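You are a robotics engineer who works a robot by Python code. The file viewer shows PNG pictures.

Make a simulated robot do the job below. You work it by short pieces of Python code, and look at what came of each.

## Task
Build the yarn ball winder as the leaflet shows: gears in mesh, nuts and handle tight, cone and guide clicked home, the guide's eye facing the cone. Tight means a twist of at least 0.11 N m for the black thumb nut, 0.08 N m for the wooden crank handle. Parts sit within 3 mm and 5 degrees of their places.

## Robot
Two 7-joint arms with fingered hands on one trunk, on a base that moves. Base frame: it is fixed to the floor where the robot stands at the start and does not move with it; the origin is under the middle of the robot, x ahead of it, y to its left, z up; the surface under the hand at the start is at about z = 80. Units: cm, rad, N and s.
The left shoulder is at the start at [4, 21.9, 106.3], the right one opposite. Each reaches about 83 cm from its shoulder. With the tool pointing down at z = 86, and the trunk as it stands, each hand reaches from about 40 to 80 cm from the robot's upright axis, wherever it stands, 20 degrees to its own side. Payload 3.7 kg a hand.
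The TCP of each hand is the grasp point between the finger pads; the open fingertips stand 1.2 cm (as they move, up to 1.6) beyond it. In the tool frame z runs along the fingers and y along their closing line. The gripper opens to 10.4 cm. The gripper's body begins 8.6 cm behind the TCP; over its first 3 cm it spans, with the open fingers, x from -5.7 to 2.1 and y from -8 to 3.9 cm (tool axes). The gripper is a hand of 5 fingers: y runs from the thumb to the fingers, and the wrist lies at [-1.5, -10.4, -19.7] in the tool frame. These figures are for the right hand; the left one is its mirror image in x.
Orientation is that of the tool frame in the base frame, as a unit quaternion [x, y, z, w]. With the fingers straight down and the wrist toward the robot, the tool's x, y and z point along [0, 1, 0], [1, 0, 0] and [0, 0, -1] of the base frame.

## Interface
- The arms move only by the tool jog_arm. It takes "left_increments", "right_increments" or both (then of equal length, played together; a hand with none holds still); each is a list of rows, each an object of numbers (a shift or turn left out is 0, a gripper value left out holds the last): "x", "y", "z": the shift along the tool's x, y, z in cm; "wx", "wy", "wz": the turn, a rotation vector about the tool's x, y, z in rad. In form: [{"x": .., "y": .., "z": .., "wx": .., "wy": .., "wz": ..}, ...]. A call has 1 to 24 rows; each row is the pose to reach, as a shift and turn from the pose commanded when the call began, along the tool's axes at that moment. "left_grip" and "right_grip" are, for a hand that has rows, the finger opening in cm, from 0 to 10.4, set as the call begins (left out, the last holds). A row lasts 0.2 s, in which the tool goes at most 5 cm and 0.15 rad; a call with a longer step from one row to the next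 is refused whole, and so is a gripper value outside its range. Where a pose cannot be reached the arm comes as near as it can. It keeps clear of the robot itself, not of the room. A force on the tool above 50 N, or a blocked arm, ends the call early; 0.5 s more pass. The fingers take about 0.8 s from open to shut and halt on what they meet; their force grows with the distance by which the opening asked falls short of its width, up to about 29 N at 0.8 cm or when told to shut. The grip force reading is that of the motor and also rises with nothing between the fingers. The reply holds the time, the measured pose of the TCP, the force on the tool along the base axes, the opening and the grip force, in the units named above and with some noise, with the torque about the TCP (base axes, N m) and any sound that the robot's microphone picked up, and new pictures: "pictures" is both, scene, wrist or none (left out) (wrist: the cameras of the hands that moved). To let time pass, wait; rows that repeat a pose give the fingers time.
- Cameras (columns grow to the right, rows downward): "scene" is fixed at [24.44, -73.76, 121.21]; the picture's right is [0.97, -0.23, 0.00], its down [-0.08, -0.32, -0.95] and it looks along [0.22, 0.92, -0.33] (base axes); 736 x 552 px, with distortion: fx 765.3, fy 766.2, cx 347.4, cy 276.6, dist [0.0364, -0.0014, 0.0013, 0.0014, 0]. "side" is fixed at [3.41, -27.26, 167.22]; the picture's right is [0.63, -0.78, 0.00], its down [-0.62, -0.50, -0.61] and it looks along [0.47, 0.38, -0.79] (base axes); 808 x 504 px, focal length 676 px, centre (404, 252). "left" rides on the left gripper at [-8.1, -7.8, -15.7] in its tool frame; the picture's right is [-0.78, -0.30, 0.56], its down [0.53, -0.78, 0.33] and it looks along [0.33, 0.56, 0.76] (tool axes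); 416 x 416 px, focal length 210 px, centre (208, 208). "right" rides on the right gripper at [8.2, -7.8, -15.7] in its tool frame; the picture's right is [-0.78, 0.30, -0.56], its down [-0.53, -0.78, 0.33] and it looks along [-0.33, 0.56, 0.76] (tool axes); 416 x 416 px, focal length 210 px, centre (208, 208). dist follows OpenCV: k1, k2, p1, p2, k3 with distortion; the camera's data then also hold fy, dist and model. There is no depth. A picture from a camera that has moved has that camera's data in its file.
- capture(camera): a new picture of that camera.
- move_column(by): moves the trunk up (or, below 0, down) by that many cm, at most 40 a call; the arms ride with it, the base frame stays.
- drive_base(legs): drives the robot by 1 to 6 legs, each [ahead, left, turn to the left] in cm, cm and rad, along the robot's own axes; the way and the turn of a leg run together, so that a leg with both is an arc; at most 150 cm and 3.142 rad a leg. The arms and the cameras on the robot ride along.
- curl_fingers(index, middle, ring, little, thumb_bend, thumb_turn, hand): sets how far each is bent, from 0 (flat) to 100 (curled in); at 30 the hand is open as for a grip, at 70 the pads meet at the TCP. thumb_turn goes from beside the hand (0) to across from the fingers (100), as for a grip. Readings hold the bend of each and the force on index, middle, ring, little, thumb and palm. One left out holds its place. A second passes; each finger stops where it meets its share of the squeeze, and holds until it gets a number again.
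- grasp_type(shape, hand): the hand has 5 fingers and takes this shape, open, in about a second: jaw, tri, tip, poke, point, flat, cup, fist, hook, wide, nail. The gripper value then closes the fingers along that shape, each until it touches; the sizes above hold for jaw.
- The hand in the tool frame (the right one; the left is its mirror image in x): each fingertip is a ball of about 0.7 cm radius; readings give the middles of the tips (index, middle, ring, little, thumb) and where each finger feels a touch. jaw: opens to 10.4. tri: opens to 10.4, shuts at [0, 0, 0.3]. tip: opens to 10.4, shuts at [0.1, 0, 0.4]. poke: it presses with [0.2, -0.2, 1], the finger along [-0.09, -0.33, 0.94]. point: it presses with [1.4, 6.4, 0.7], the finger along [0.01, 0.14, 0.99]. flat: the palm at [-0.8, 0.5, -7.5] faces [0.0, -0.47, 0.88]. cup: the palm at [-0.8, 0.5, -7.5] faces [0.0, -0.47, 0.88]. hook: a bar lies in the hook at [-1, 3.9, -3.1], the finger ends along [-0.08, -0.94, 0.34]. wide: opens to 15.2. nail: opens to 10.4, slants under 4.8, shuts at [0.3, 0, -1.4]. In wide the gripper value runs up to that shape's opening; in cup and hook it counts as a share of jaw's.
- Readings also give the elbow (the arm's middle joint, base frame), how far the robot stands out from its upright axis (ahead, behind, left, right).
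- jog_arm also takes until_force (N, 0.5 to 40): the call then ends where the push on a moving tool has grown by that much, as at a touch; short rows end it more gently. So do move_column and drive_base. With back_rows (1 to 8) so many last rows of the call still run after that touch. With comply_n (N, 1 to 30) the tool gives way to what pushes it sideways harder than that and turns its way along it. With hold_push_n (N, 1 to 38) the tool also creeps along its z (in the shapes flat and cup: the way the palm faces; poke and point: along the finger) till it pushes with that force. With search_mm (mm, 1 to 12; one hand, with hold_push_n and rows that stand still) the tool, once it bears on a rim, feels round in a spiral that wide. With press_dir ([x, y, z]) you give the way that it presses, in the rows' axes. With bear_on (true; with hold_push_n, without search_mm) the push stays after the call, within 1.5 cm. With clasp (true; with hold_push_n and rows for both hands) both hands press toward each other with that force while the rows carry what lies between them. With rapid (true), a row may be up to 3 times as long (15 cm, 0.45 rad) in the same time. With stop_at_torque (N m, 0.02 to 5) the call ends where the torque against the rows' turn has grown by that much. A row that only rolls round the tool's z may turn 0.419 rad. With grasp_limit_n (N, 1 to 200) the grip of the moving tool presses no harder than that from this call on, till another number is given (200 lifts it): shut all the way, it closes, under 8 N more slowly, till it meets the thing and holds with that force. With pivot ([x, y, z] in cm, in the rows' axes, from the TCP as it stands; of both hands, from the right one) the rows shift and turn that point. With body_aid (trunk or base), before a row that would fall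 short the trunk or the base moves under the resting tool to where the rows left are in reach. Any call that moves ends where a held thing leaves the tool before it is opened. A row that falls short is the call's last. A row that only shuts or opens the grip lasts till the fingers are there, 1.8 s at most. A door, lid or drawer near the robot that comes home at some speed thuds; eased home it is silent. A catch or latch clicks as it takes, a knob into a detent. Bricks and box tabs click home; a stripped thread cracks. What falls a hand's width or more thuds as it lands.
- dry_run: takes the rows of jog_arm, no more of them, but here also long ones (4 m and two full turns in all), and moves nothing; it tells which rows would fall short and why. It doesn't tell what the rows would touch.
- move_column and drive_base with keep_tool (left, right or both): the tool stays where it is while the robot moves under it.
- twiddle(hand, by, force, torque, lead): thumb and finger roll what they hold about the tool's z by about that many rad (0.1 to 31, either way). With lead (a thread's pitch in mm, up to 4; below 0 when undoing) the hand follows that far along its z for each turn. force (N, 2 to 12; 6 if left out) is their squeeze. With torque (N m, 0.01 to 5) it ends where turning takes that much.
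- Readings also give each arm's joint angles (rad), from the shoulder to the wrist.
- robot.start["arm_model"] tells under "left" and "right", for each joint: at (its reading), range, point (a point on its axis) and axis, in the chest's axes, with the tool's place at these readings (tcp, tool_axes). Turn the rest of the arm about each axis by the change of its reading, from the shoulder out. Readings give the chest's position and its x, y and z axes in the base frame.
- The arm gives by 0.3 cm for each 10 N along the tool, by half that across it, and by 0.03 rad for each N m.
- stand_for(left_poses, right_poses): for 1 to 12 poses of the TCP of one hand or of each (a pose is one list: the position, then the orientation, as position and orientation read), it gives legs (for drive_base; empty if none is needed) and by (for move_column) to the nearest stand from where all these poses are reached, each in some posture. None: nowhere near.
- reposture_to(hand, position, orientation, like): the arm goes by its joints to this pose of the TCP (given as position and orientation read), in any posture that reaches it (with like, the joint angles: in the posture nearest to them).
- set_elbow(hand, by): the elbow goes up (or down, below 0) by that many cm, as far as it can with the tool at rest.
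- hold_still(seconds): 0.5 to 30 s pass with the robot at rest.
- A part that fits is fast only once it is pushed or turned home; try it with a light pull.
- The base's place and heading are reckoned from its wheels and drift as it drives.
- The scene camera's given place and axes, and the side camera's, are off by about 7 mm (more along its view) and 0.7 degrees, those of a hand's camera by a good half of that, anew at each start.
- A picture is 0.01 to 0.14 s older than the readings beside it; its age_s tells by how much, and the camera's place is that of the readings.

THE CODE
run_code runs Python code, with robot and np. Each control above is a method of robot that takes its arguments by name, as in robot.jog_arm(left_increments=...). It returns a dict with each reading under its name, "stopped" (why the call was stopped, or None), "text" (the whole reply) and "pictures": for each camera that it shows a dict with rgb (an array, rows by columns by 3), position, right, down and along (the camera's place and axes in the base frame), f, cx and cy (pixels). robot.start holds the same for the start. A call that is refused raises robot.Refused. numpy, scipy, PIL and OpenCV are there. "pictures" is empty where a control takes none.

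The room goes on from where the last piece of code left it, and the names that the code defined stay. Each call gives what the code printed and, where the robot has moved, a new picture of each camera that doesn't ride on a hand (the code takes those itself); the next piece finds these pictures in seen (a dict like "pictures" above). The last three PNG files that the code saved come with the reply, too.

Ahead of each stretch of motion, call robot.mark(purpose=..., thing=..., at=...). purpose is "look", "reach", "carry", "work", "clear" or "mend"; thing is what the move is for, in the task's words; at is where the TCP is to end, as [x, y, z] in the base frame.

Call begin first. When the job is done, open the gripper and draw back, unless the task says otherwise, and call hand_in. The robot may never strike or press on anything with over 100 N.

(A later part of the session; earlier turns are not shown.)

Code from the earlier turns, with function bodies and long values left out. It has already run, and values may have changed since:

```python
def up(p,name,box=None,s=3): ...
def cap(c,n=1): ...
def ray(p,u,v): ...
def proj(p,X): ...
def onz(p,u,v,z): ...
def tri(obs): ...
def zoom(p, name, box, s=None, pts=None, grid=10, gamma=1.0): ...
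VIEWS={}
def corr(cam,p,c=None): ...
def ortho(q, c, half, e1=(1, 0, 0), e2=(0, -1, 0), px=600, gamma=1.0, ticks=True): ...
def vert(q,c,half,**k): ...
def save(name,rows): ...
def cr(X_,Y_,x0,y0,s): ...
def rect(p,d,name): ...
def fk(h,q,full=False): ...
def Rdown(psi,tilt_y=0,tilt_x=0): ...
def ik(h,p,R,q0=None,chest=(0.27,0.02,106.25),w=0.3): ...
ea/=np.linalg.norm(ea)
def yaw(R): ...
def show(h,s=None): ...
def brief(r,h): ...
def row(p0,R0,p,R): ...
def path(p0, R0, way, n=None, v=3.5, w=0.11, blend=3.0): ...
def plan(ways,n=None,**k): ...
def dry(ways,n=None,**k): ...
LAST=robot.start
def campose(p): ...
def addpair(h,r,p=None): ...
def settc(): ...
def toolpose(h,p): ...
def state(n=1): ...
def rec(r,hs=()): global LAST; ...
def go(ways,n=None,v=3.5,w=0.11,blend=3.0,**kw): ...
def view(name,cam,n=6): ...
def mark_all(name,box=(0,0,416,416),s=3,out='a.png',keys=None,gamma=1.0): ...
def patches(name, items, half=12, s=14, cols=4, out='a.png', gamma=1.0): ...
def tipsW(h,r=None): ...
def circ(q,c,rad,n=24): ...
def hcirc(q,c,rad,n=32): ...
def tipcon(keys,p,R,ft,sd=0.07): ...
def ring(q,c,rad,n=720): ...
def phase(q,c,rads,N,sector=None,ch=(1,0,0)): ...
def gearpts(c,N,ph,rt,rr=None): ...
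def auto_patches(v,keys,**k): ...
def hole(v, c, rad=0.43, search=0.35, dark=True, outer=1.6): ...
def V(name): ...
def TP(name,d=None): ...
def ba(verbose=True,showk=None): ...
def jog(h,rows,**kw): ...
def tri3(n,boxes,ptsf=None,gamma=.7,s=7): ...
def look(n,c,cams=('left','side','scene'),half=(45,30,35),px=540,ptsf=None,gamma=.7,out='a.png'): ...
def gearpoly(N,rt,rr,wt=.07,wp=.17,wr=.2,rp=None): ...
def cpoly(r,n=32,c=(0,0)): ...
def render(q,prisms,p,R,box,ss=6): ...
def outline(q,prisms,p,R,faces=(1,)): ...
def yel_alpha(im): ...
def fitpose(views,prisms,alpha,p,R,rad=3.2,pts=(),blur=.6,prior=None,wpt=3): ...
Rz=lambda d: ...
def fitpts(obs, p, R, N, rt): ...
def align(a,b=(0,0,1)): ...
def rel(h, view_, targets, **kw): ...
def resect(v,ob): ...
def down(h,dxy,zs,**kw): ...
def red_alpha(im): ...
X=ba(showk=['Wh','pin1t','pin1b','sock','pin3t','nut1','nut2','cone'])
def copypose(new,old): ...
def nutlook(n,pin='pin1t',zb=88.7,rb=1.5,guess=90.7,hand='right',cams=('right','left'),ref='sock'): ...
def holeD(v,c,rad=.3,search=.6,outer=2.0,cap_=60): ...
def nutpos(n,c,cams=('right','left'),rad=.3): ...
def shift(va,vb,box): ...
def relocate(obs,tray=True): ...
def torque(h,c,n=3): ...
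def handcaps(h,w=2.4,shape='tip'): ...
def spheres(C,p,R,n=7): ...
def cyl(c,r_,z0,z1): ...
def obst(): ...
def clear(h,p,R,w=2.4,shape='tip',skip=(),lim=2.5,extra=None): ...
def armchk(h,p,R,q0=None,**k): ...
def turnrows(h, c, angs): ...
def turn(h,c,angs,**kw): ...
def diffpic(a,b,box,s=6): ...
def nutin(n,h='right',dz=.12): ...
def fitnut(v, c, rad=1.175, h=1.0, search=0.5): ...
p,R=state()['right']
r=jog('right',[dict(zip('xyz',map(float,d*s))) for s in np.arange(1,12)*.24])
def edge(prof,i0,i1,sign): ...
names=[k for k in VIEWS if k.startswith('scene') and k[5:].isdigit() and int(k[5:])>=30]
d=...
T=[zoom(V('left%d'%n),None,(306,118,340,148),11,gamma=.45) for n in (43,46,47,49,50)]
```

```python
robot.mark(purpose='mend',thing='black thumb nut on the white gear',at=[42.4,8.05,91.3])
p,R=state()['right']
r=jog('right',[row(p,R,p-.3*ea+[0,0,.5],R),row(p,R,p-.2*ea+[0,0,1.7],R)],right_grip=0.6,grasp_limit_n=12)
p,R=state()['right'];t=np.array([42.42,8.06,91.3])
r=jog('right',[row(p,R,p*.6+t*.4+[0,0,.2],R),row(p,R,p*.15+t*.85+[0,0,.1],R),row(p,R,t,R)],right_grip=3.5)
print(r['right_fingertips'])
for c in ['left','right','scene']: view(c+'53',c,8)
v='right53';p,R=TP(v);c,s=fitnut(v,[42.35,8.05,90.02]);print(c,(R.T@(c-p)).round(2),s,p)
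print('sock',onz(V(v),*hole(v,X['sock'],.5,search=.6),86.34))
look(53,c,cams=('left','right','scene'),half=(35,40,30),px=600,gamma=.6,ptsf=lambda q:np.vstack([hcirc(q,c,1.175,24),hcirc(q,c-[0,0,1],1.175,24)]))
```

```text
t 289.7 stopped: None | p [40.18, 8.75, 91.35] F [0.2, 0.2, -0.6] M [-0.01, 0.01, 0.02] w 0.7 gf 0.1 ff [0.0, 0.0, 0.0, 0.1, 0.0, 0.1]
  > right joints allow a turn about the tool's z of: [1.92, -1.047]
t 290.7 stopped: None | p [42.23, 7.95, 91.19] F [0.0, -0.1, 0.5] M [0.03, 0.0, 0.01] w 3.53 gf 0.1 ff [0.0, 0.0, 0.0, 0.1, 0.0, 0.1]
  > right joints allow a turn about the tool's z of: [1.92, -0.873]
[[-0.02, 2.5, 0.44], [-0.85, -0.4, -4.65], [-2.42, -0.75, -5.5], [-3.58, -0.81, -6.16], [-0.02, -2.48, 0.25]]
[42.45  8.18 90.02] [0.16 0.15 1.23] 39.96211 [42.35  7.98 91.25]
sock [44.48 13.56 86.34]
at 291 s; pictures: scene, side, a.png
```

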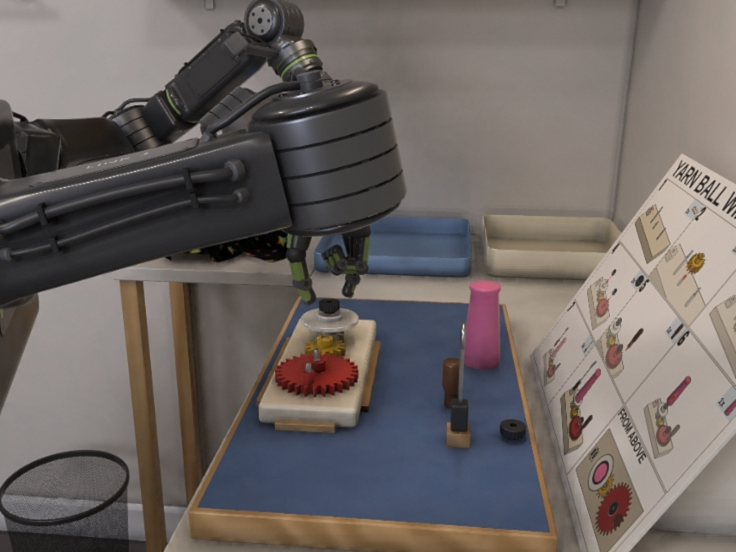

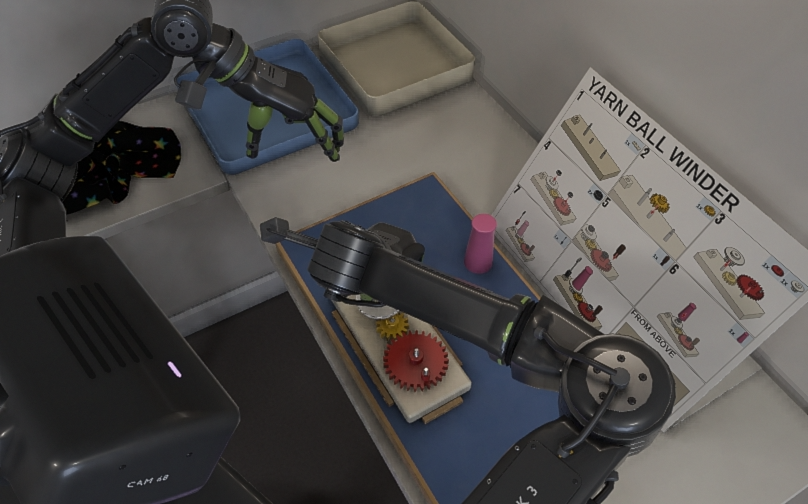

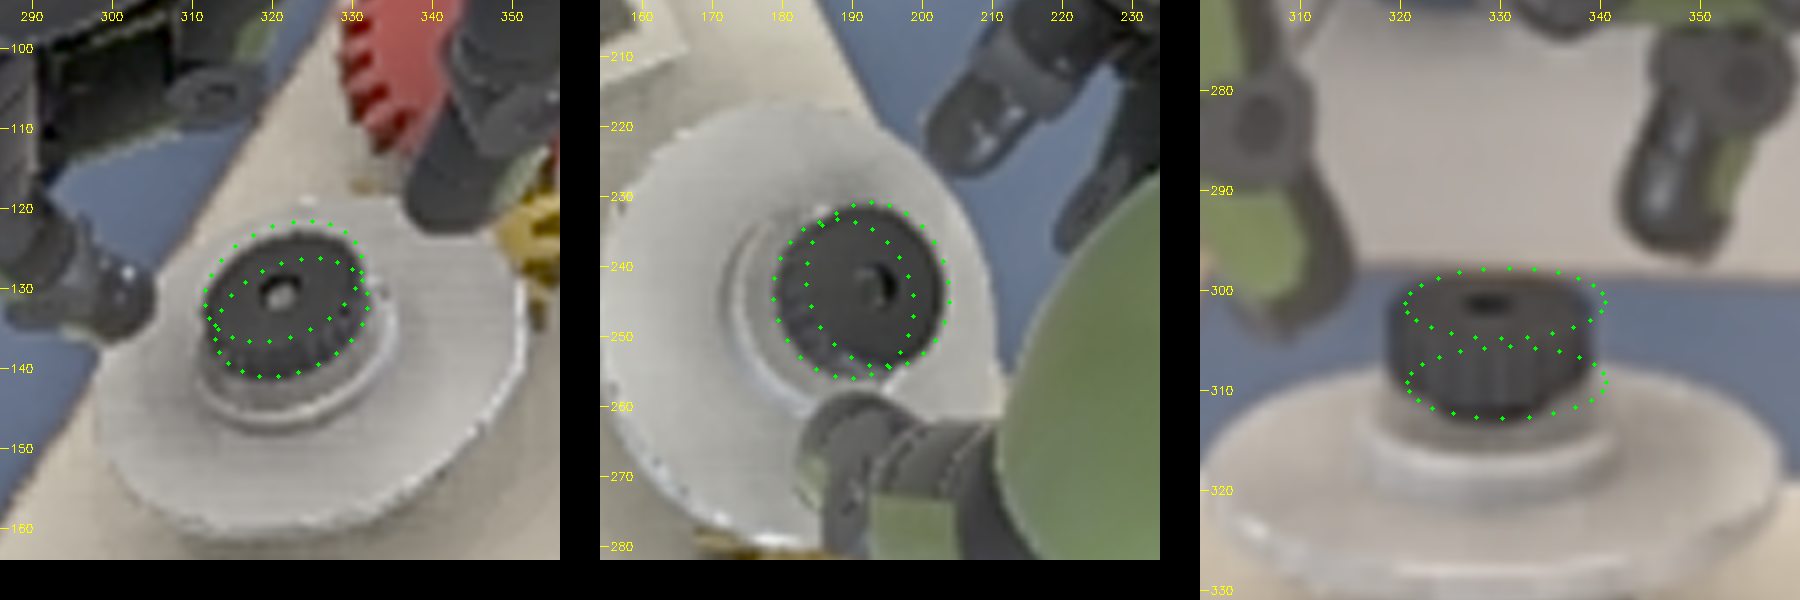

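```python
robot.mark(purpose='reach',thing='black thumb nut on the white gear',at=[42.45,8.15,89.87])
r=jog('right',[{'x':.1,'y':.12,'z':.6},{'x':.12,'y':.15,'z':1.15},{'x':.12,'y':.15,'z':1.4}])
v='right54';view(v,'right',8);p,R=TP(v);c,s=fitnut(v,p+[0,0,.14]);print((R.T@(c-p)).round(2),s,p)
view('scene54','scene')
look(54,c,cams=('right','scene'),half=(35,30),px=600,gamma=.6,ptsf=lambda q:np.vstack([hcirc(q,c,1.175,24),hcirc(q,c-[0,0,1],1.175,24)]))
```

```text
t 291.6 stopped: None | p [42.35, 8.03, 89.9] F [-0.5, 0.7, 0.1] M [0.0, 0.01, -0.01] w 3.53 gf 0.0 ff [0.0, 0.0, 0.1, 0.0, 0.0, 0.0]
  > right joints allow a turn about the tool's z of: [2.094, -0.873]
[ 0.05 -0.01 -0.14] 38.21461 [42.26  8.08 89.9 ]
at 292 s; pictures: scene, side, a.png
```

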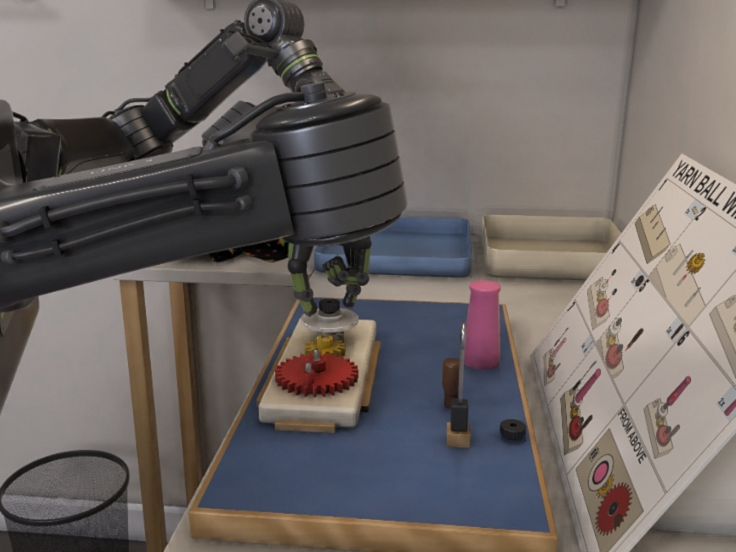

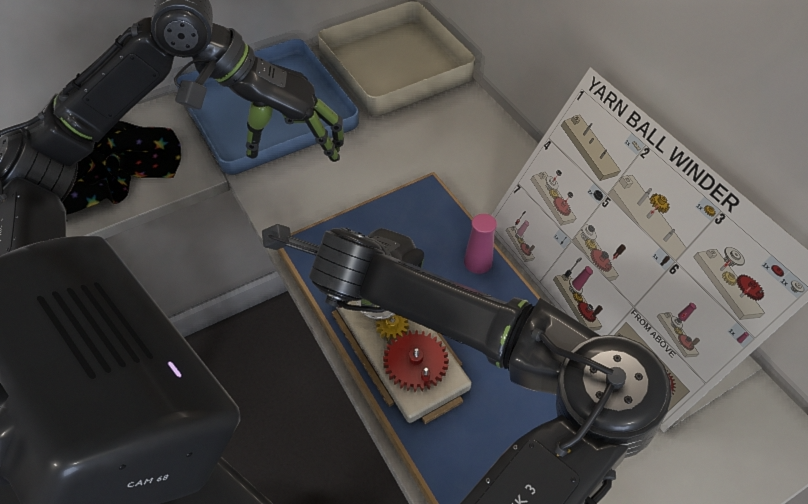

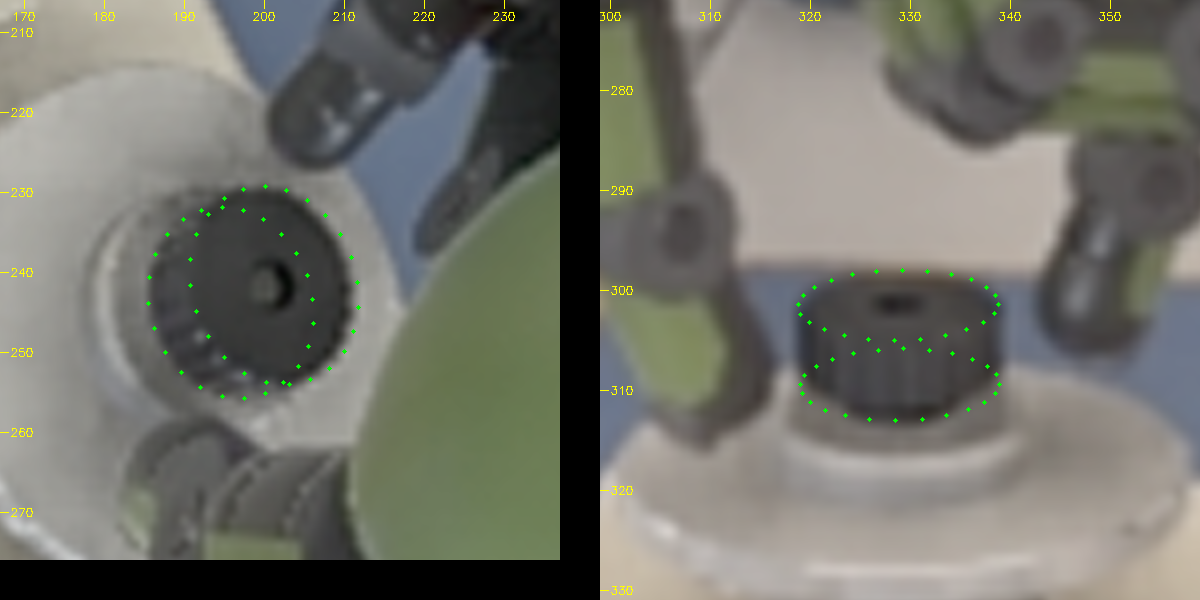

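```python
robot.mark(purpose='work',thing='black thumb nut on the white gear',at=[42.35,8.05,89.87])
r=rec(robot.twiddle(hand='right',by=0.8,force=12,torque=0.122,lead=0.1),['right'])
print(r['right_fingertips'],r['right_position']);print(r['text'].split('chest axes')[1])
v='right55';view(v,'right',8);p,R=TP(v);c,s=fitnut(v,p+[0,0,.14]);print((R.T@(c-p)).round(2),s,p)
view('scene55','scene')
look(55,c,cams=('right','scene'),half=(35,30),px=600,gamma=.6)
```

```text
t 302.8 stopped: None | p [42.34, 8.03, 89.87] F [-0.2, -1.0, 0.5] M [-0.01, -0.01, 0.01] w 2.66 gf 0.1 ff [0.0, 0.1, 0.0, 0.0, 0.1, 0.0]
  > fingers rolled: 0.838
  > strokes: 4
[[0.7, 1.85, 0.44], [-0.8, -0.42, -5.1], [-2.47, -0.71, -5.79], [-3.52, -0.79, -6.54], [-0.61, -2.11, 0.27]] [42.34, 8.03, 89.87]
: [[1.0, 0.0, -0.0017], [0.0, 1.0, -0.0017], [0.0017, 0.0017, 1.0]]
fingers rolled: 0.838
strokes: 4
[ 0.15 -0.17 -0.14] 37.217793 [42.25  8.07 89.86]
at 303 s; pictures: scene, side, a.png
```

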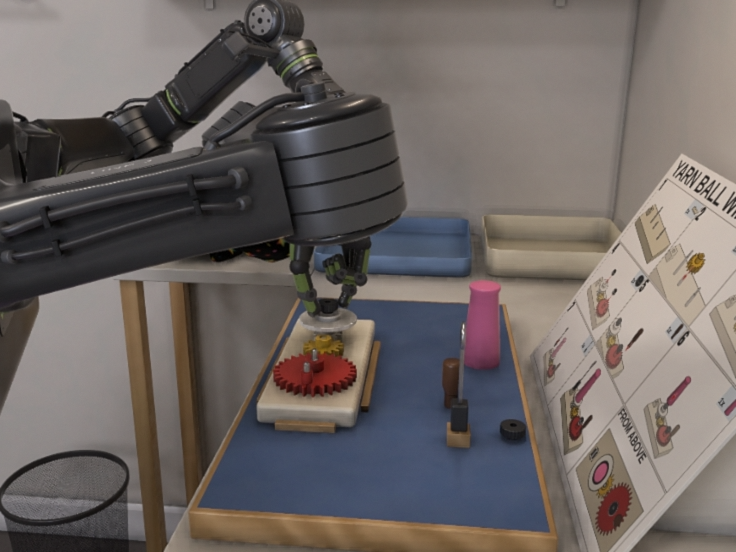

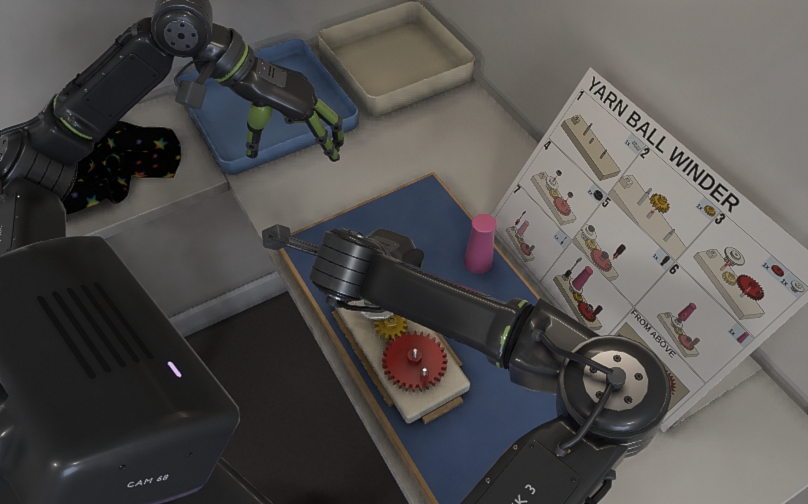

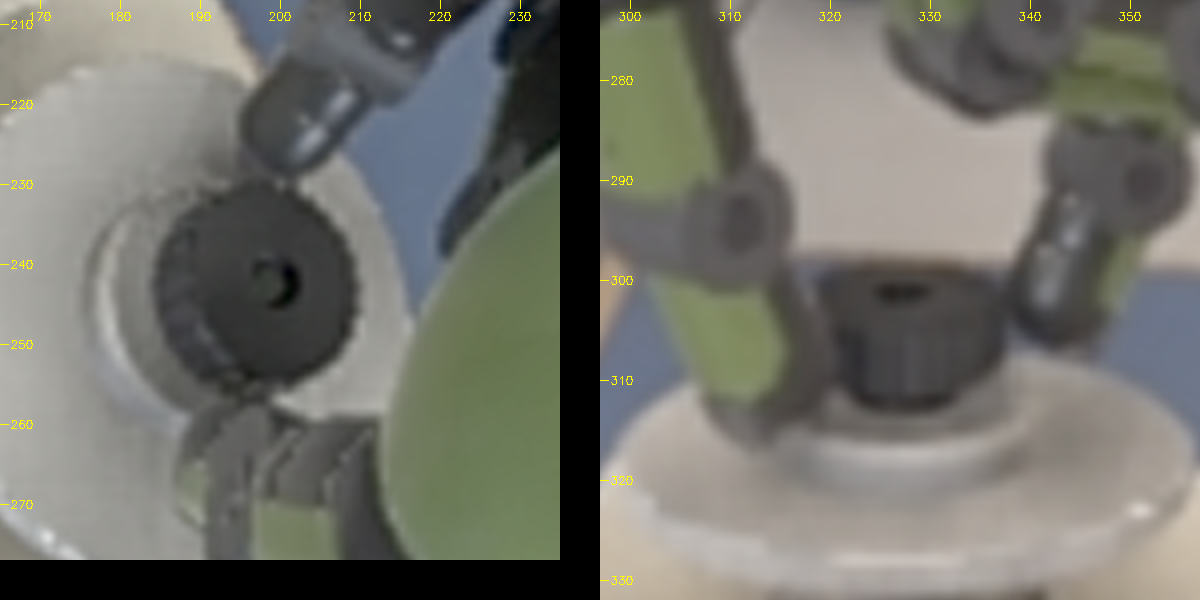

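```python
def tipsx(h):
    ft=np.array(LAST[h+'_fingertips']);return (ft[0,0]+ft[4,0])/2
def nutfit(h,n,dz=.14):
    v=h+str(n);view(v,h,8);p,R=TP(v);c,s=fitnut(v,p+[0,0,dz]);o=R.T@(c-p);print(v,'nut in tool',o.round(2),'score %.0f'%s,'p',p.round(2));return o
r=jog('right',[{'x':.08,'y':-.1},{'x':.1,'y':-.13},{'x':.1,'y':-.13}],right_grip=3.3,grasp_limit_n=12)
print(r['right_fingertips'])
o=nutfit('right',56)
if abs(r['right_fingertips'][0][0])<.2 and abs(r['right_fingertips'][4][0])<.2 and abs(o[0]-.03)<.2:
    dx=float(o[0]-.03) if abs(o[0]-.03)>.04 else 0
    r=jog('right',[{'x':dx}]*2,right_grip=0,grasp_limit_n=12);print(r['right_fingertips'],tipsx('right'))
    o=nutfit('right',57)
    if abs(tipsx('right')-o[0])<.12:
        r=jog('right',[{'x':0}],right_grip=0,grasp_limit_n=20);print(r['right_fingertips'],tipsx('right'))
        o=nutfit('right',58)
```

```text
t 303.6 stopped: None | p [42.33, 8.1, 89.85] F [-0.7, -0.3, 0.7] M [-0.02, -0.01, -0.01] w 3.24 gf 0.1 ff [0.1, 0.1, 0.0, 0.0, 0.0, 0.0]
  > right joints allow a turn about the tool's z of: [1.92, -0.873]
[[-0.02, 2.38, 0.37], [-0.88, -0.37, -4.77], [-2.47, -0.79, -5.63], [-3.63, -0.8, -6.14], [0.05, -2.37, 0.31]]
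right56 nut in tool [ 0.18 -0.11 -0.14] score 38 p [42.29  8.11 89.74]
t 304.5 stopped: None | p [42.34, 8.2, 89.87] F [1.9, -0.1, 0.8] M [0.02, -0.01, 0.01] w 1.93 gf 7.3 ff [2.1, 0.0, 0.1, 0.0, 0.3, 0.1]
  > right_touch: [[-0.04, 1.06, 0.45], -, -, -, -]
  > right joints allow a turn about the tool's z of: [1.92, -0.873]
[[-0.03, 1.62, 0.51], [-0.88, -0.37, -4.77], [-2.47, -0.79, -5.63], [-3.63, -0.8, -6.14], [0.01, -2.08, 0.33]] -0.009999999999999998
right57 nut in tool [ 0.12 -0.07 -0.14] score 33 p [42.26  8.31 89.87]
at 304 s; pictures: scene, side
```

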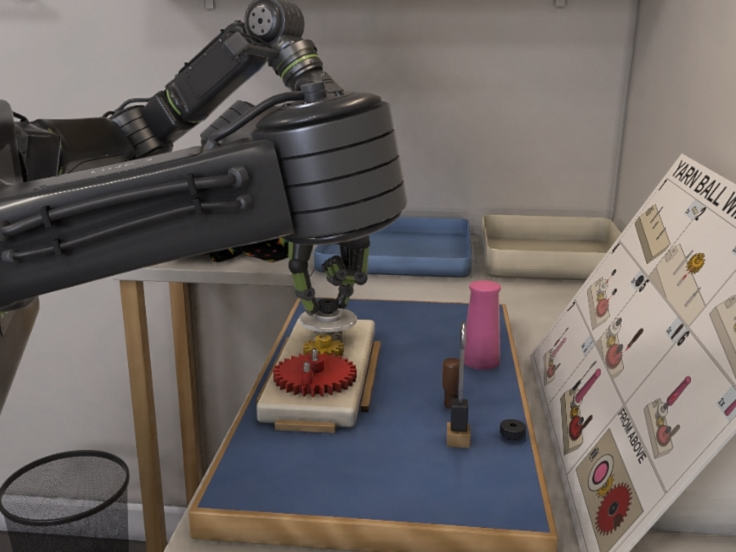

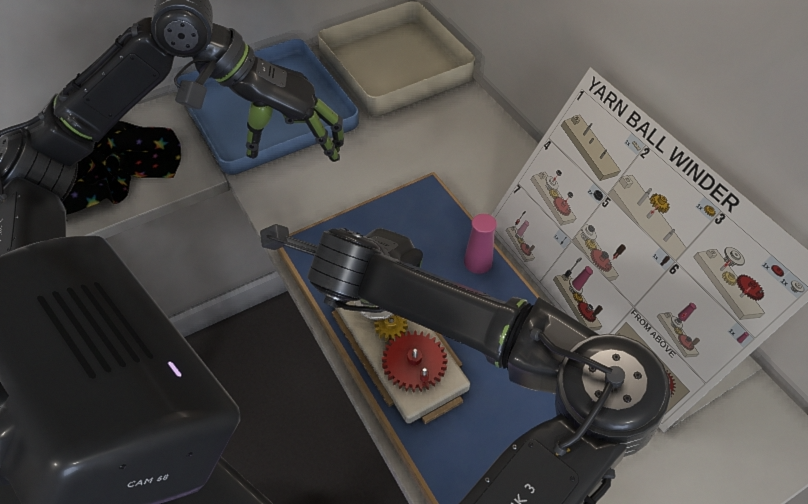

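```python
r=rec(robot.hold_still(seconds=0.5),['right']);print(r['right_fingertips'],tipsx('right'))
o=nutfit('right',58)
q=V('right58');p,R=TP('right58');c=p+R@o
pts=np.vstack([hcirc(q,c,1.175,36),hcirc(q,c-[0,0,1],1.175,36)]+[circ(q,p+R@np.array(r['right_fingertips'][i]),.7) for i in (0,4)])
save('a.png',[[zoom(q,None,(172,212,226,276),11,pts=pts,gamma=.55),zoom(V('right48'),None,(172,212,226,276),11,gamma=.55)]])
```

```text
t 305.0 stopped: None | p [42.31, 8.22, 89.84] F [0.6, 0.0, 0.4] M [0.02, 0.01, -0.03] w 2.02 gf 5.2 ff [5.0, 0.0, 0.1, 0.1, 4.7, 0.0]
  > right_touch: [[-0.05, 1.14, 0.37], -, -, -, [0.03, -1.39, 0.25]]
[[0.06, 1.62, 0.37], [-0.89, -0.24, -5.12], [-2.42, -0.68, -5.89], [-3.58, -0.64, -6.61], [-0.01, -1.86, 0.33]] 0.024999999999999998
right58 nut in tool [ 0.03 -0.1  -0.14] score 31 p [42.23  8.33 89.84]
at 305 s; pictures: scene, side, a.png
```

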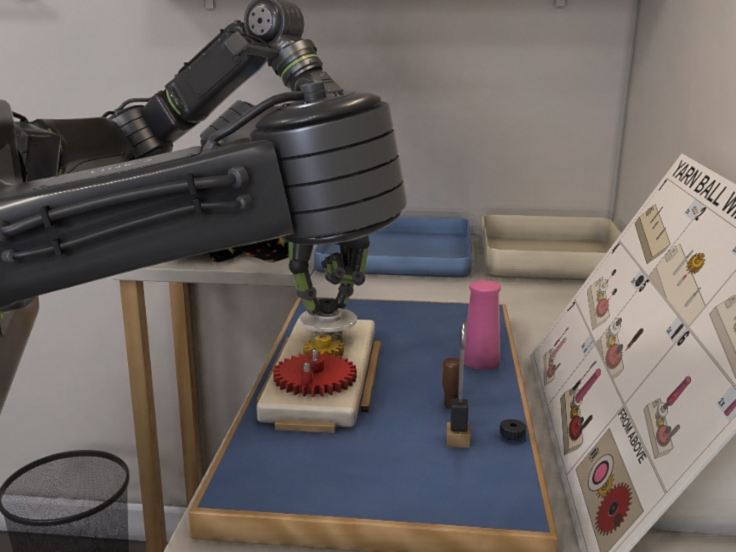

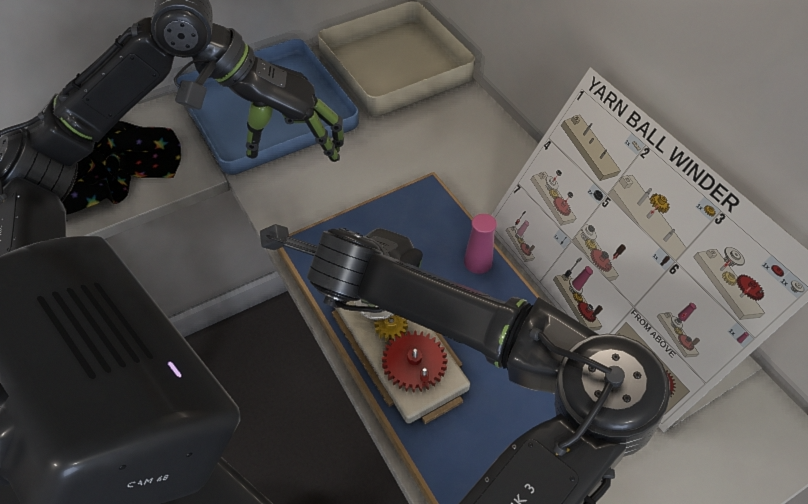

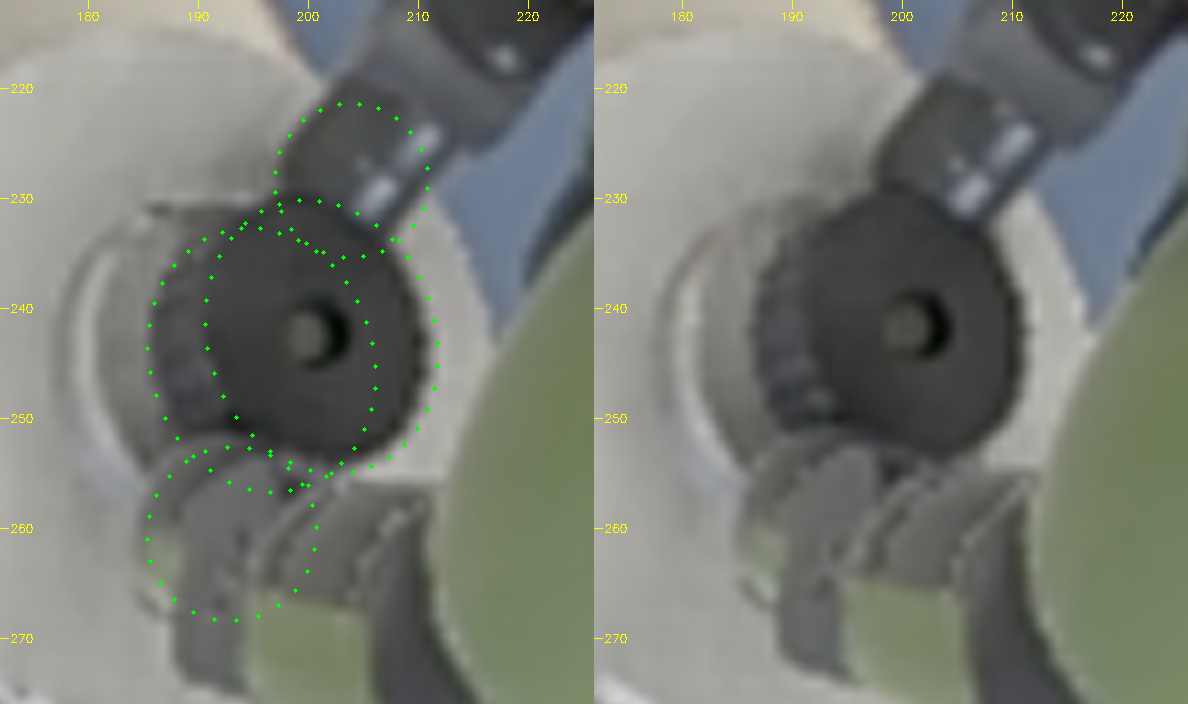

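```python
r=jog('right',[{'x':0}]*2,right_grip=0,grasp_limit_n=20);print(r['right_fingertips'],tipsx('right'))
o=nutfit('right',59)
if abs(tipsx('right')-o[0])<.13:
    a=turnrows('right',[.04,-.08,.3],np.arange(1,5)*.03)
    y0=yaw(state()['right'][1])
    r=jog('right',a['rows'],pivot=a['pivot'],stop_at_torque=0.14,until_force=6)
    print('turned',y0-yaw(state()['right'][1]),r['right_fingertips'],tipsx('right'))
    T1=torque('right',[.04,-.08,.3],n=1)
    o=nutfit('right',60)
```

```text
t 305.9 stopped: None | p [42.31, 8.2, 89.83] F [-0.5, -1.3, -0.5] M [0.01, 0.02, 0.05] w 1.95 gf 9.1 ff [8.9, 0.0, 0.0, 0.0, 9.3, 0.0]
  > right_touch: [[0.01, 1.16, 0.44], -, -, -, [0.11, -1.36, 0.29]]
  > right joints allow a turn about the tool's z of: [1.92, -0.873]
[[0.08, 1.46, 0.38], [-0.96, -0.2, -5.76], [-2.47, -0.64, -6.42], [-3.72, -0.52, -6.95], [-0.01, -1.86, 0.33]] 0.035
right59 nut in tool [ 0.05 -0.09 -0.14] score 30 p [42.23  8.32 89.84]
t 307.2 stopped: None | p [42.22, 8.22, 89.94] F [0.8, 0.9, 2.1] M [-0.02, -0.03, 0.08] w 1.8 gf 15.1 ff [10.2, 0.0, 0.0, 0.1, 9.0, 0.0]
  > right_touch: [[0.07, 1.17, 0.41], -, -, -, [-0.12, -1.27, 0.27]]
  > right joints allow a turn about the tool's z of: [1.92, -1.047]
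turned 6.712858851069017 [[0.0, 1.62, 0.41], [-0.85, -0.22, -5.88], [-2.53, -0.42, -6.61], [-3.68, -0.51, -7.13], [-0.16, -1.8, 0.35]] -0.08
Mz [0.03] F tool [ 1.38  1.02 -1.28] T 0.032 ff [18.7, 0.0, 0.1, 0.0, 18.1, 0.0] tips [[0.14, 1.45, 0.44], [-0.85, -0.22, -5.88], [-2.53, -0.42, -6.61], [-3.68, -0.51, -7.13], [-0.01, -1.77, 0.37]] [[0.01, 1.1, 0.43], None, None, None, [-0.01, -1.31, 0.33]]
right60 nut in tool [-0.1  -0.04 -0.14] score 29 p [42.14  8.18 89.93]
at 308 s; pictures: scene, side
```

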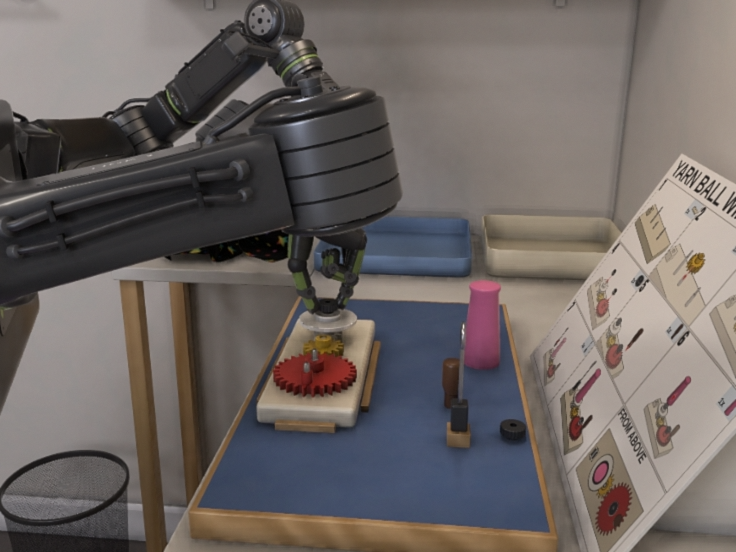

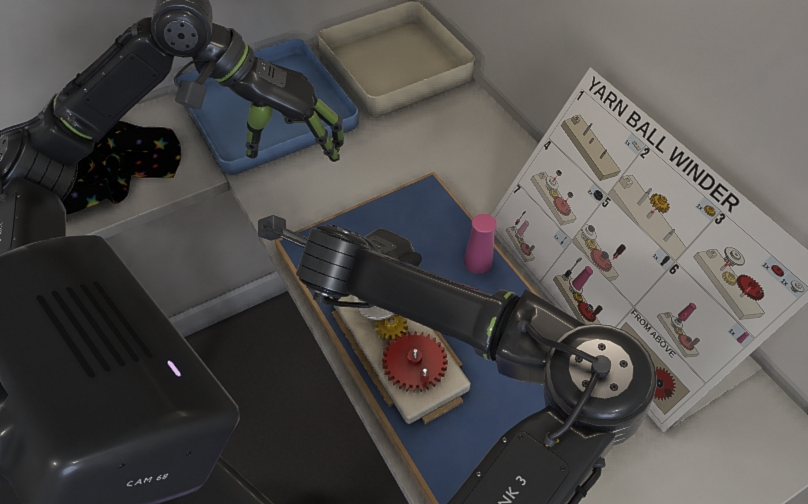

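```python
view('scene60','scene',24);view('left60','left',16)
T=[zoom(V('scene%d'%n),None,(314,296,342,318),14,gamma=.4) for n in (50,54,55,60)];save('a.png',[T])
for n in (46,47,49,50,53,54,55,60):
    im=V('scene%d'%n)['rgb'].astype(float).mean(2)
    hp=im[300:304,320:337].mean(0);w=np.clip(np.median(hp)-hp-2,0,None);hc=320+(w*np.arange(17)).sum()/w.sum()
    pr=im[307:311,320:337].mean(0);pr=pr-np.convolve(np.pad(pr,1,'edge'),[1/3]*3,'valid');print(n,'hole %.2f'%hc,np.round(pr,1))
```

```text
46 hole 326.71 [-0.9  0.2  2.2 -2.   0.2  0.8 -0.1 -2.7  3.9 -0.8 -1.4  1.8 -1.   0.4 -0.4 -1.2  1.1]
47 hole 326.65 [-1.7  0.5  2.6 -2.7  0.8  0.9 -0.1 -2.3  3.8 -1.  -1.1  1.5 -0.8  0.5 -0.6 -0.8  0.6]
49 hole 327.30 [-1.2  1.7  6.2 -5.9 -2.5  0.4  0.7 -1.9  2.3  1.1 -1.5  1.3 -0.5 -0.5  0.3 -1.4  1.3]
50 hole 327.20 [-1.2  4.6  1.6 -5.3 -1.8  1.   0.9 -2.1  2.3  2.  -2.4  0.7  0.3 -0.4  0.2 -1.2  0.9]
53 hole 328.87 [ 1.7 -0.6 -2.7  1.8  0.8 -1.6  0.1  1.8 -1.4 -1.6  3.3 -1.6  0.1  1.3 -2.   0.4  0.1]
54 hole 328.67 [ 0.5 -0.  -3.2  2.9  0.5 -1.5  0.4  1.4 -1.2 -1.2  2.8 -1.3  0.2  1.2 -2.1  0.7 -0.1]
55 hole 326.64 [ 2.5 -0.9 -1.2 -2.9  1.4  0.7  0.4 -2.2  3.   0.1 -1.4  1.6 -1.2  0.   0.1 -1.3  1.3]
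60 hole 327.21 [-1.9  0.8  2.5 -3.   1.2  1.1 -0.3 -2.6  3.6 -0.1 -1.9  1.9 -1.1 -0.1  0.4 -1.5  1.1]
at 308 s; pictures: a.png
```

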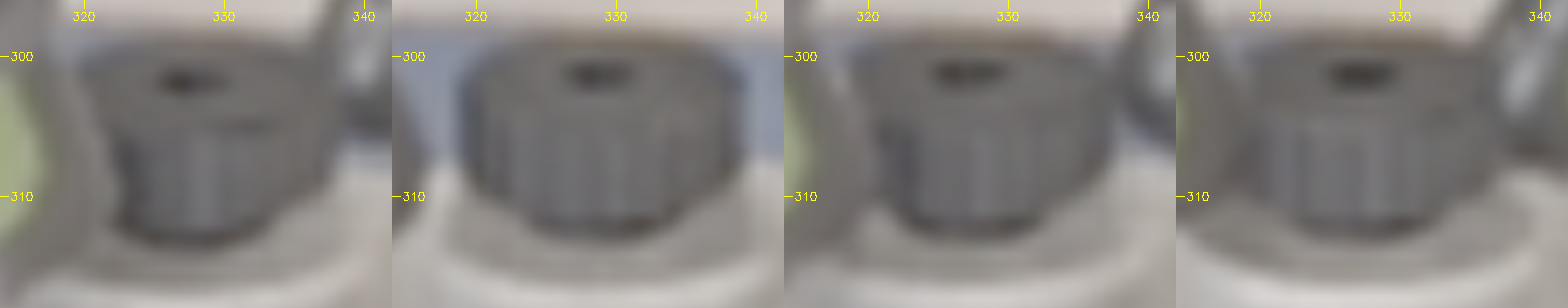

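```python
ns=[int(k[5:]) for k in VIEWS if k.startswith('scene') and k[5:].isdigit() and int(k[5:])>=30 and int(k[5:])!=51]
T=[zoom(V('scene%d'%n),None,(314,292,344,318),10,gamma=.4) for n in ns[:12]];save('a.png',[T[:6],T[6:12]]);print(ns)
for n in ns:
    im=V('scene%d'%n)['rgb'].astype(float).mean(2)
    pr=im[306:310,319:340].mean(0);pr=pr-np.convolve(np.pad(pr,1,'edge'),[1/3]*3,'valid');print(n,' '.join('%4.1f'%x for x in pr))
```

```text
[30, 31, 32, 33, 34, 38, 39, 40, 41, 42, 43, 44, 45, 46, 47, 49, 50, 52, 53, 54, 55, 60]
30  1.4 -1.9  0.2  1.6 -2.5  1.4  0.8 -0.4 -2.3  3.2 -0.4 -1.7  2.1 -1.5  0.4  0.2 -1.1 -0.2 -6.0 -5.0 11.8
31  2.5 -2.9 -0.7  2.2 -1.6  0.1  1.0 -0.1 -2.5  2.2  1.5 -2.4  1.5 -0.6 -0.5  0.9 -0.4 -1.6 -5.8 -2.6  9.6
32  2.7 -3.6 -0.7  2.1 -1.8  0.6  1.0 -0.3 -1.7  1.8  1.2 -2.3  1.8 -0.7 -0.3  0.9 -0.6 -0.9 -4.6 -2.1  7.4
33  0.2  0.2  1.4 -2.1 -1.6  1.8 -1.6  1.4  0.4 -0.3 -1.4  2.8 -0.9 -1.0  2.2 -1.2 -0.6  0.7 -0.6 -0.5  0.6
34 12.7 -2.2 -6.9 -3.3 -0.2  0.3 -1.1  1.0  0.4 -0.2 -2.2  3.3 -1.0 -0.9  2.1 -1.5 -0.2  0.4 -0.5 -1.9  2.1
38  9.8  1.3 -6.6 -3.8 -1.9  1.3 -0.1 -0.2  0.8  0.4 -1.5  0.5  1.4 -2.3  1.8  0.0 -0.9  0.4 -0.7 -0.9  1.2
39  7.1  3.0 -6.2 -3.8 -2.2  2.3 -0.5 -0.1  0.4  0.1 -1.0  0.6  1.1 -1.9  1.7  0.0 -0.8  0.3 -0.4 -0.7  0.9
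40  1.1 -0.0 -1.7 -1.7  3.4 -2.6  0.2  1.3  0.8 -1.3 -0.5  2.6 -1.9  1.0  0.2 -1.1  0.5 -1.2 -1.1 -7.0  9.0
41 -0.5 -0.8 -0.1  2.5 -2.1  0.0  0.9  0.4 -2.3  2.5  0.8 -2.0  1.4 -0.9  0.2  0.5 -1.1 -2.2 -8.1  4.7  6.1
42  2.3 -2.7 -1.1  2.4 -2.8  1.3  0.7 -0.2 -1.7  2.3  1.1 -2.0  1.2 -0.4 -0.2  0.9 -1.2 -1.8 -6.1  4.0  4.3
43  2.2 -2.7 -1.2  2.4 -2.7  1.3  0.7 -0.1 -1.7  2.1  1.1 -1.9  1.3 -0.8  0.1  0.7 -1.2 -1.7 -6.2  4.1  4.2
44  0.5 -1.9 -0.5  3.0 -2.5  0.6  0.8  0.4 -2.3  2.3  1.3 -2.0  1.4 -0.9  0.1  0.9 -1.6 -0.6 -3.9 -0.1  5.2
45  1.0 -1.4  0.0  1.7 -1.3 -0.3  1.1 -0.3 -2.4  3.6 -0.8 -1.5  1.6 -0.9  0.0  0.4 -1.4 -3.7 -3.3  5.1  2.9
46  0.6 -1.5  0.3  1.8 -1.4  0.0  1.0 -0.5 -2.1  3.7 -1.1 -1.2  1.5 -0.9  0.3  0.2 -0.2 -6.4 -7.1  9.9  3.1
47  0.3 -2.0  0.7  2.2 -2.2  0.6  0.7  0.0 -1.9  3.6 -1.3 -1.0  1.5 -0.8  0.6 -0.4  0.4 -5.8 -7.4  9.3  3.2
49 -1.1 -0.1  4.0  1.8 -4.9 -1.2  0.2  0.4 -1.5  2.6  0.6 -1.6  1.4 -0.7 -0.4  0.6 -0.7 -0.9 -6.3  0.7  6.9
50 -1.1  0.2  5.4 -0.8 -4.7 -0.9  0.9  0.6 -1.9  2.2  1.8 -2.3  0.8  0.0 -0.4  0.7 -0.9  0.3 -6.1 -2.5  8.6
52  5.5 -6.0  0.3 -3.1  3.3  0.3 -1.3  0.6  1.3 -1.2 -1.2  3.1 -1.6 -0.1  1.2 -1.2  0.4  0.3 -1.6 -7.7  8.6
53  6.8 -6.9  0.4 -2.3  2.2  0.6 -1.5  0.1  1.8 -1.4 -1.2  2.9 -1.6  0.1  1.4 -2.0  1.2  0.3 -1.1 -8.4  8.7
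54  7.2 -8.2  1.1 -3.0  3.0  0.5 -1.4  0.4  1.3 -1.2 -0.8  2.5 -1.4  0.2  1.4 -2.1  1.0  0.3 -0.7 -8.0  7.9
55  0.4  2.8 -1.8 -0.9 -2.9  1.3  0.8  0.3 -1.9  2.7  0.1 -1.4  1.6 -1.2  0.3  0.9 -0.9 -4.3 -6.1  7.1  3.2
60 -0.6 -1.5  0.9  2.5 -3.1  1.2  1.2 -0.5 -2.1  3.2 -0.1 -1.9  1.8 -1.1  0.2  0.5 -0.9 -2.2  0.6  1.4  0.4
at 308 s; pictures: a.png
```

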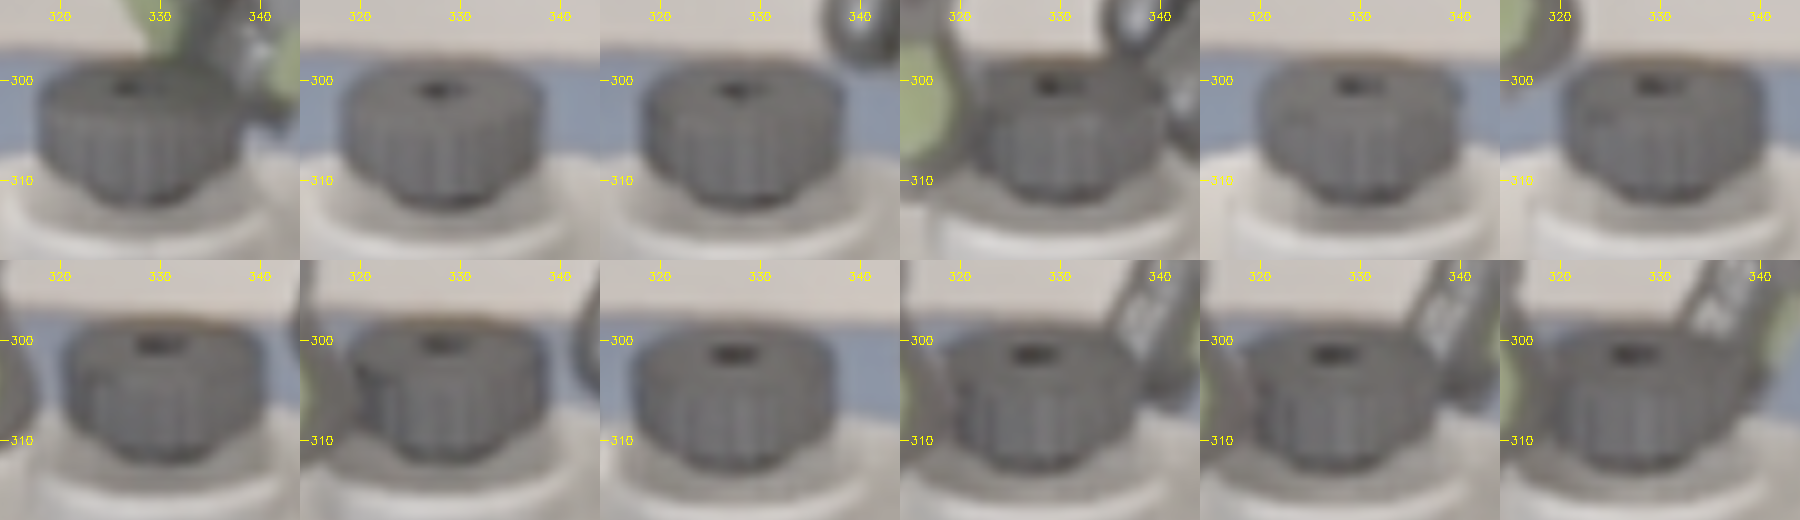

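```python
a=turnrows('right',[-.03,-.06,.35],np.arange(1,7)*.025)
for i,rw in enumerate(a['rows']): rw['x']=-.08*min(1,(i+1)/2)
y0=yaw(state()['right'][1])
r=jog('right',a['rows'],pivot=a['pivot'],stop_at_torque=0.10,until_force=6)
print('turned',y0-yaw(state()['right'][1]),r['right_fingertips'],tipsx('right'))
T1=torque('right',[-.03,-.06,.35],n=2)
o=nutfit('right',61,dz=.06)
```

```text
t 309.5 stopped: None | p [42.31, 8.07, 89.89] F [0.7, -0.3, 3.0] M [-0.02, -0.03, 0.04] w 1.69 gf 19.5 ff [19.8, 0.1, 0.0, 0.0, 18.9, 0.0]
  > right_touch: [[0.0, 1.14, 0.37], -, -, -, [-0.05, -1.34, 0.35]]
  > right joints allow a turn about the tool's z of: [1.745, -1.222]
turned 8.620941535264715 [[-0.04, 1.47, 0.38], [-0.85, -0.22, -5.88], [-2.53, -0.42, -6.61], [-3.68, -0.51, -7.13], [-0.12, -1.79, 0.31]] -0.08
Mz [0.07, 0.09] F tool [-0.44  0.73 -2.45] T 0.080 ff [19.6, 0.0, 0.0, 0.1, 18.9, 0.0] tips [[-0.04, 1.47, 0.38], [-0.85, -0.22, -5.88], [-2.53, -0.42, -6.61], [-3.68, -0.51, -7.13], [-0.12, -1.79, 0.31]] [[0.06, 1.12, 0.37], None, None, None, [-0.09, -1.31, 0.24]]
right61 nut in tool [-0.12  0.05 -0.06] score 29 p [42.25  8.14 89.88]
at 311 s; pictures: scene, side
```

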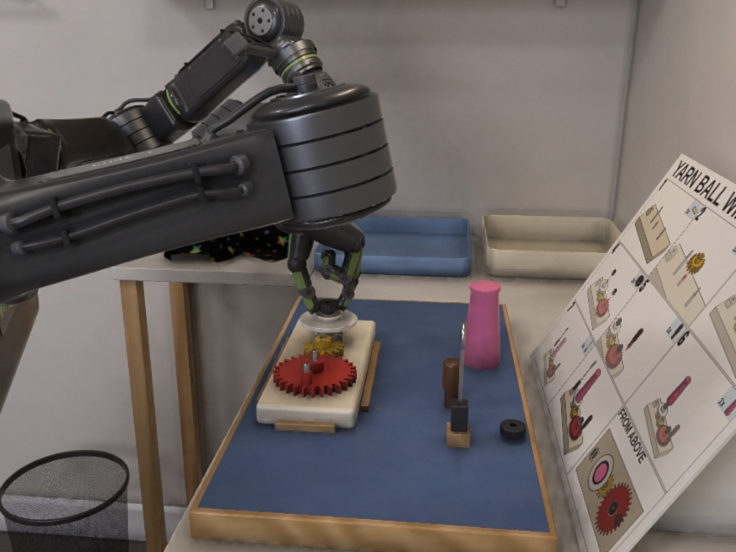

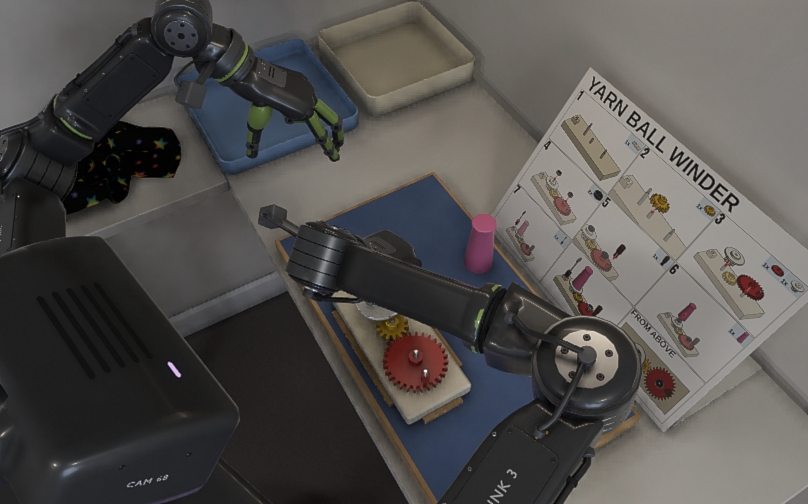

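```python
view('scene61','scene',24);view('left61','left',16)
for n in (55,60,61):
    im=V('scene%d'%n)['rgb'].astype(float).mean(2)
    pr=im[306:310,316:340].mean(0);pr=pr-np.convolve(np.pad(pr,1,'edge'),[1/3]*3,'valid');print(n,' '.join('%4.1f'%x for x in pr))
save('a.png',[[zoom(V('scene%d'%n),None,(306,292,350,322),16,gamma=.4) for n in (60,61)],[zoom(V('left%d'%n),None,(301,116,345,146),16,gamma=.4) for n in (60,61)]])
T=[]
for n in (58,59,60,61):
    v='right%d'%n;p,R=TP(v);c,s=fitnut(v,[*p[:2],90.0]);T.append(ortho(V(v),c-[0,0,.5],2.0,px=450,gamma=.4,ticks=False))
save('b.png',[T])
```

```text
55  1.4 -1.5 -0.3  0.7  2.8 -1.8 -0.9 -2.9  1.3  0.8  0.3 -1.9  2.7  0.1 -1.4  1.6 -1.2  0.3  0.9 -0.9 -4.3 -6.1  7.1  3.2
60  0.9  0.5 -0.9 -1.0 -1.5  0.9  2.5 -3.1  1.2  1.2 -0.5 -2.1  3.2 -0.1 -1.9  1.8 -1.1  0.2  0.5 -0.9 -2.2  0.6  1.4  0.4
61  1.2  0.3 -2.1 -1.6  1.0 -0.3  2.2 -1.6  0.1  0.6  1.0 -2.7  1.9  2.4 -2.9  0.6 -0.0 -0.1  1.1 -1.4  1.2 -1.1 -1.3  1.4
at 311 s; pictures: a.png, b.png
```

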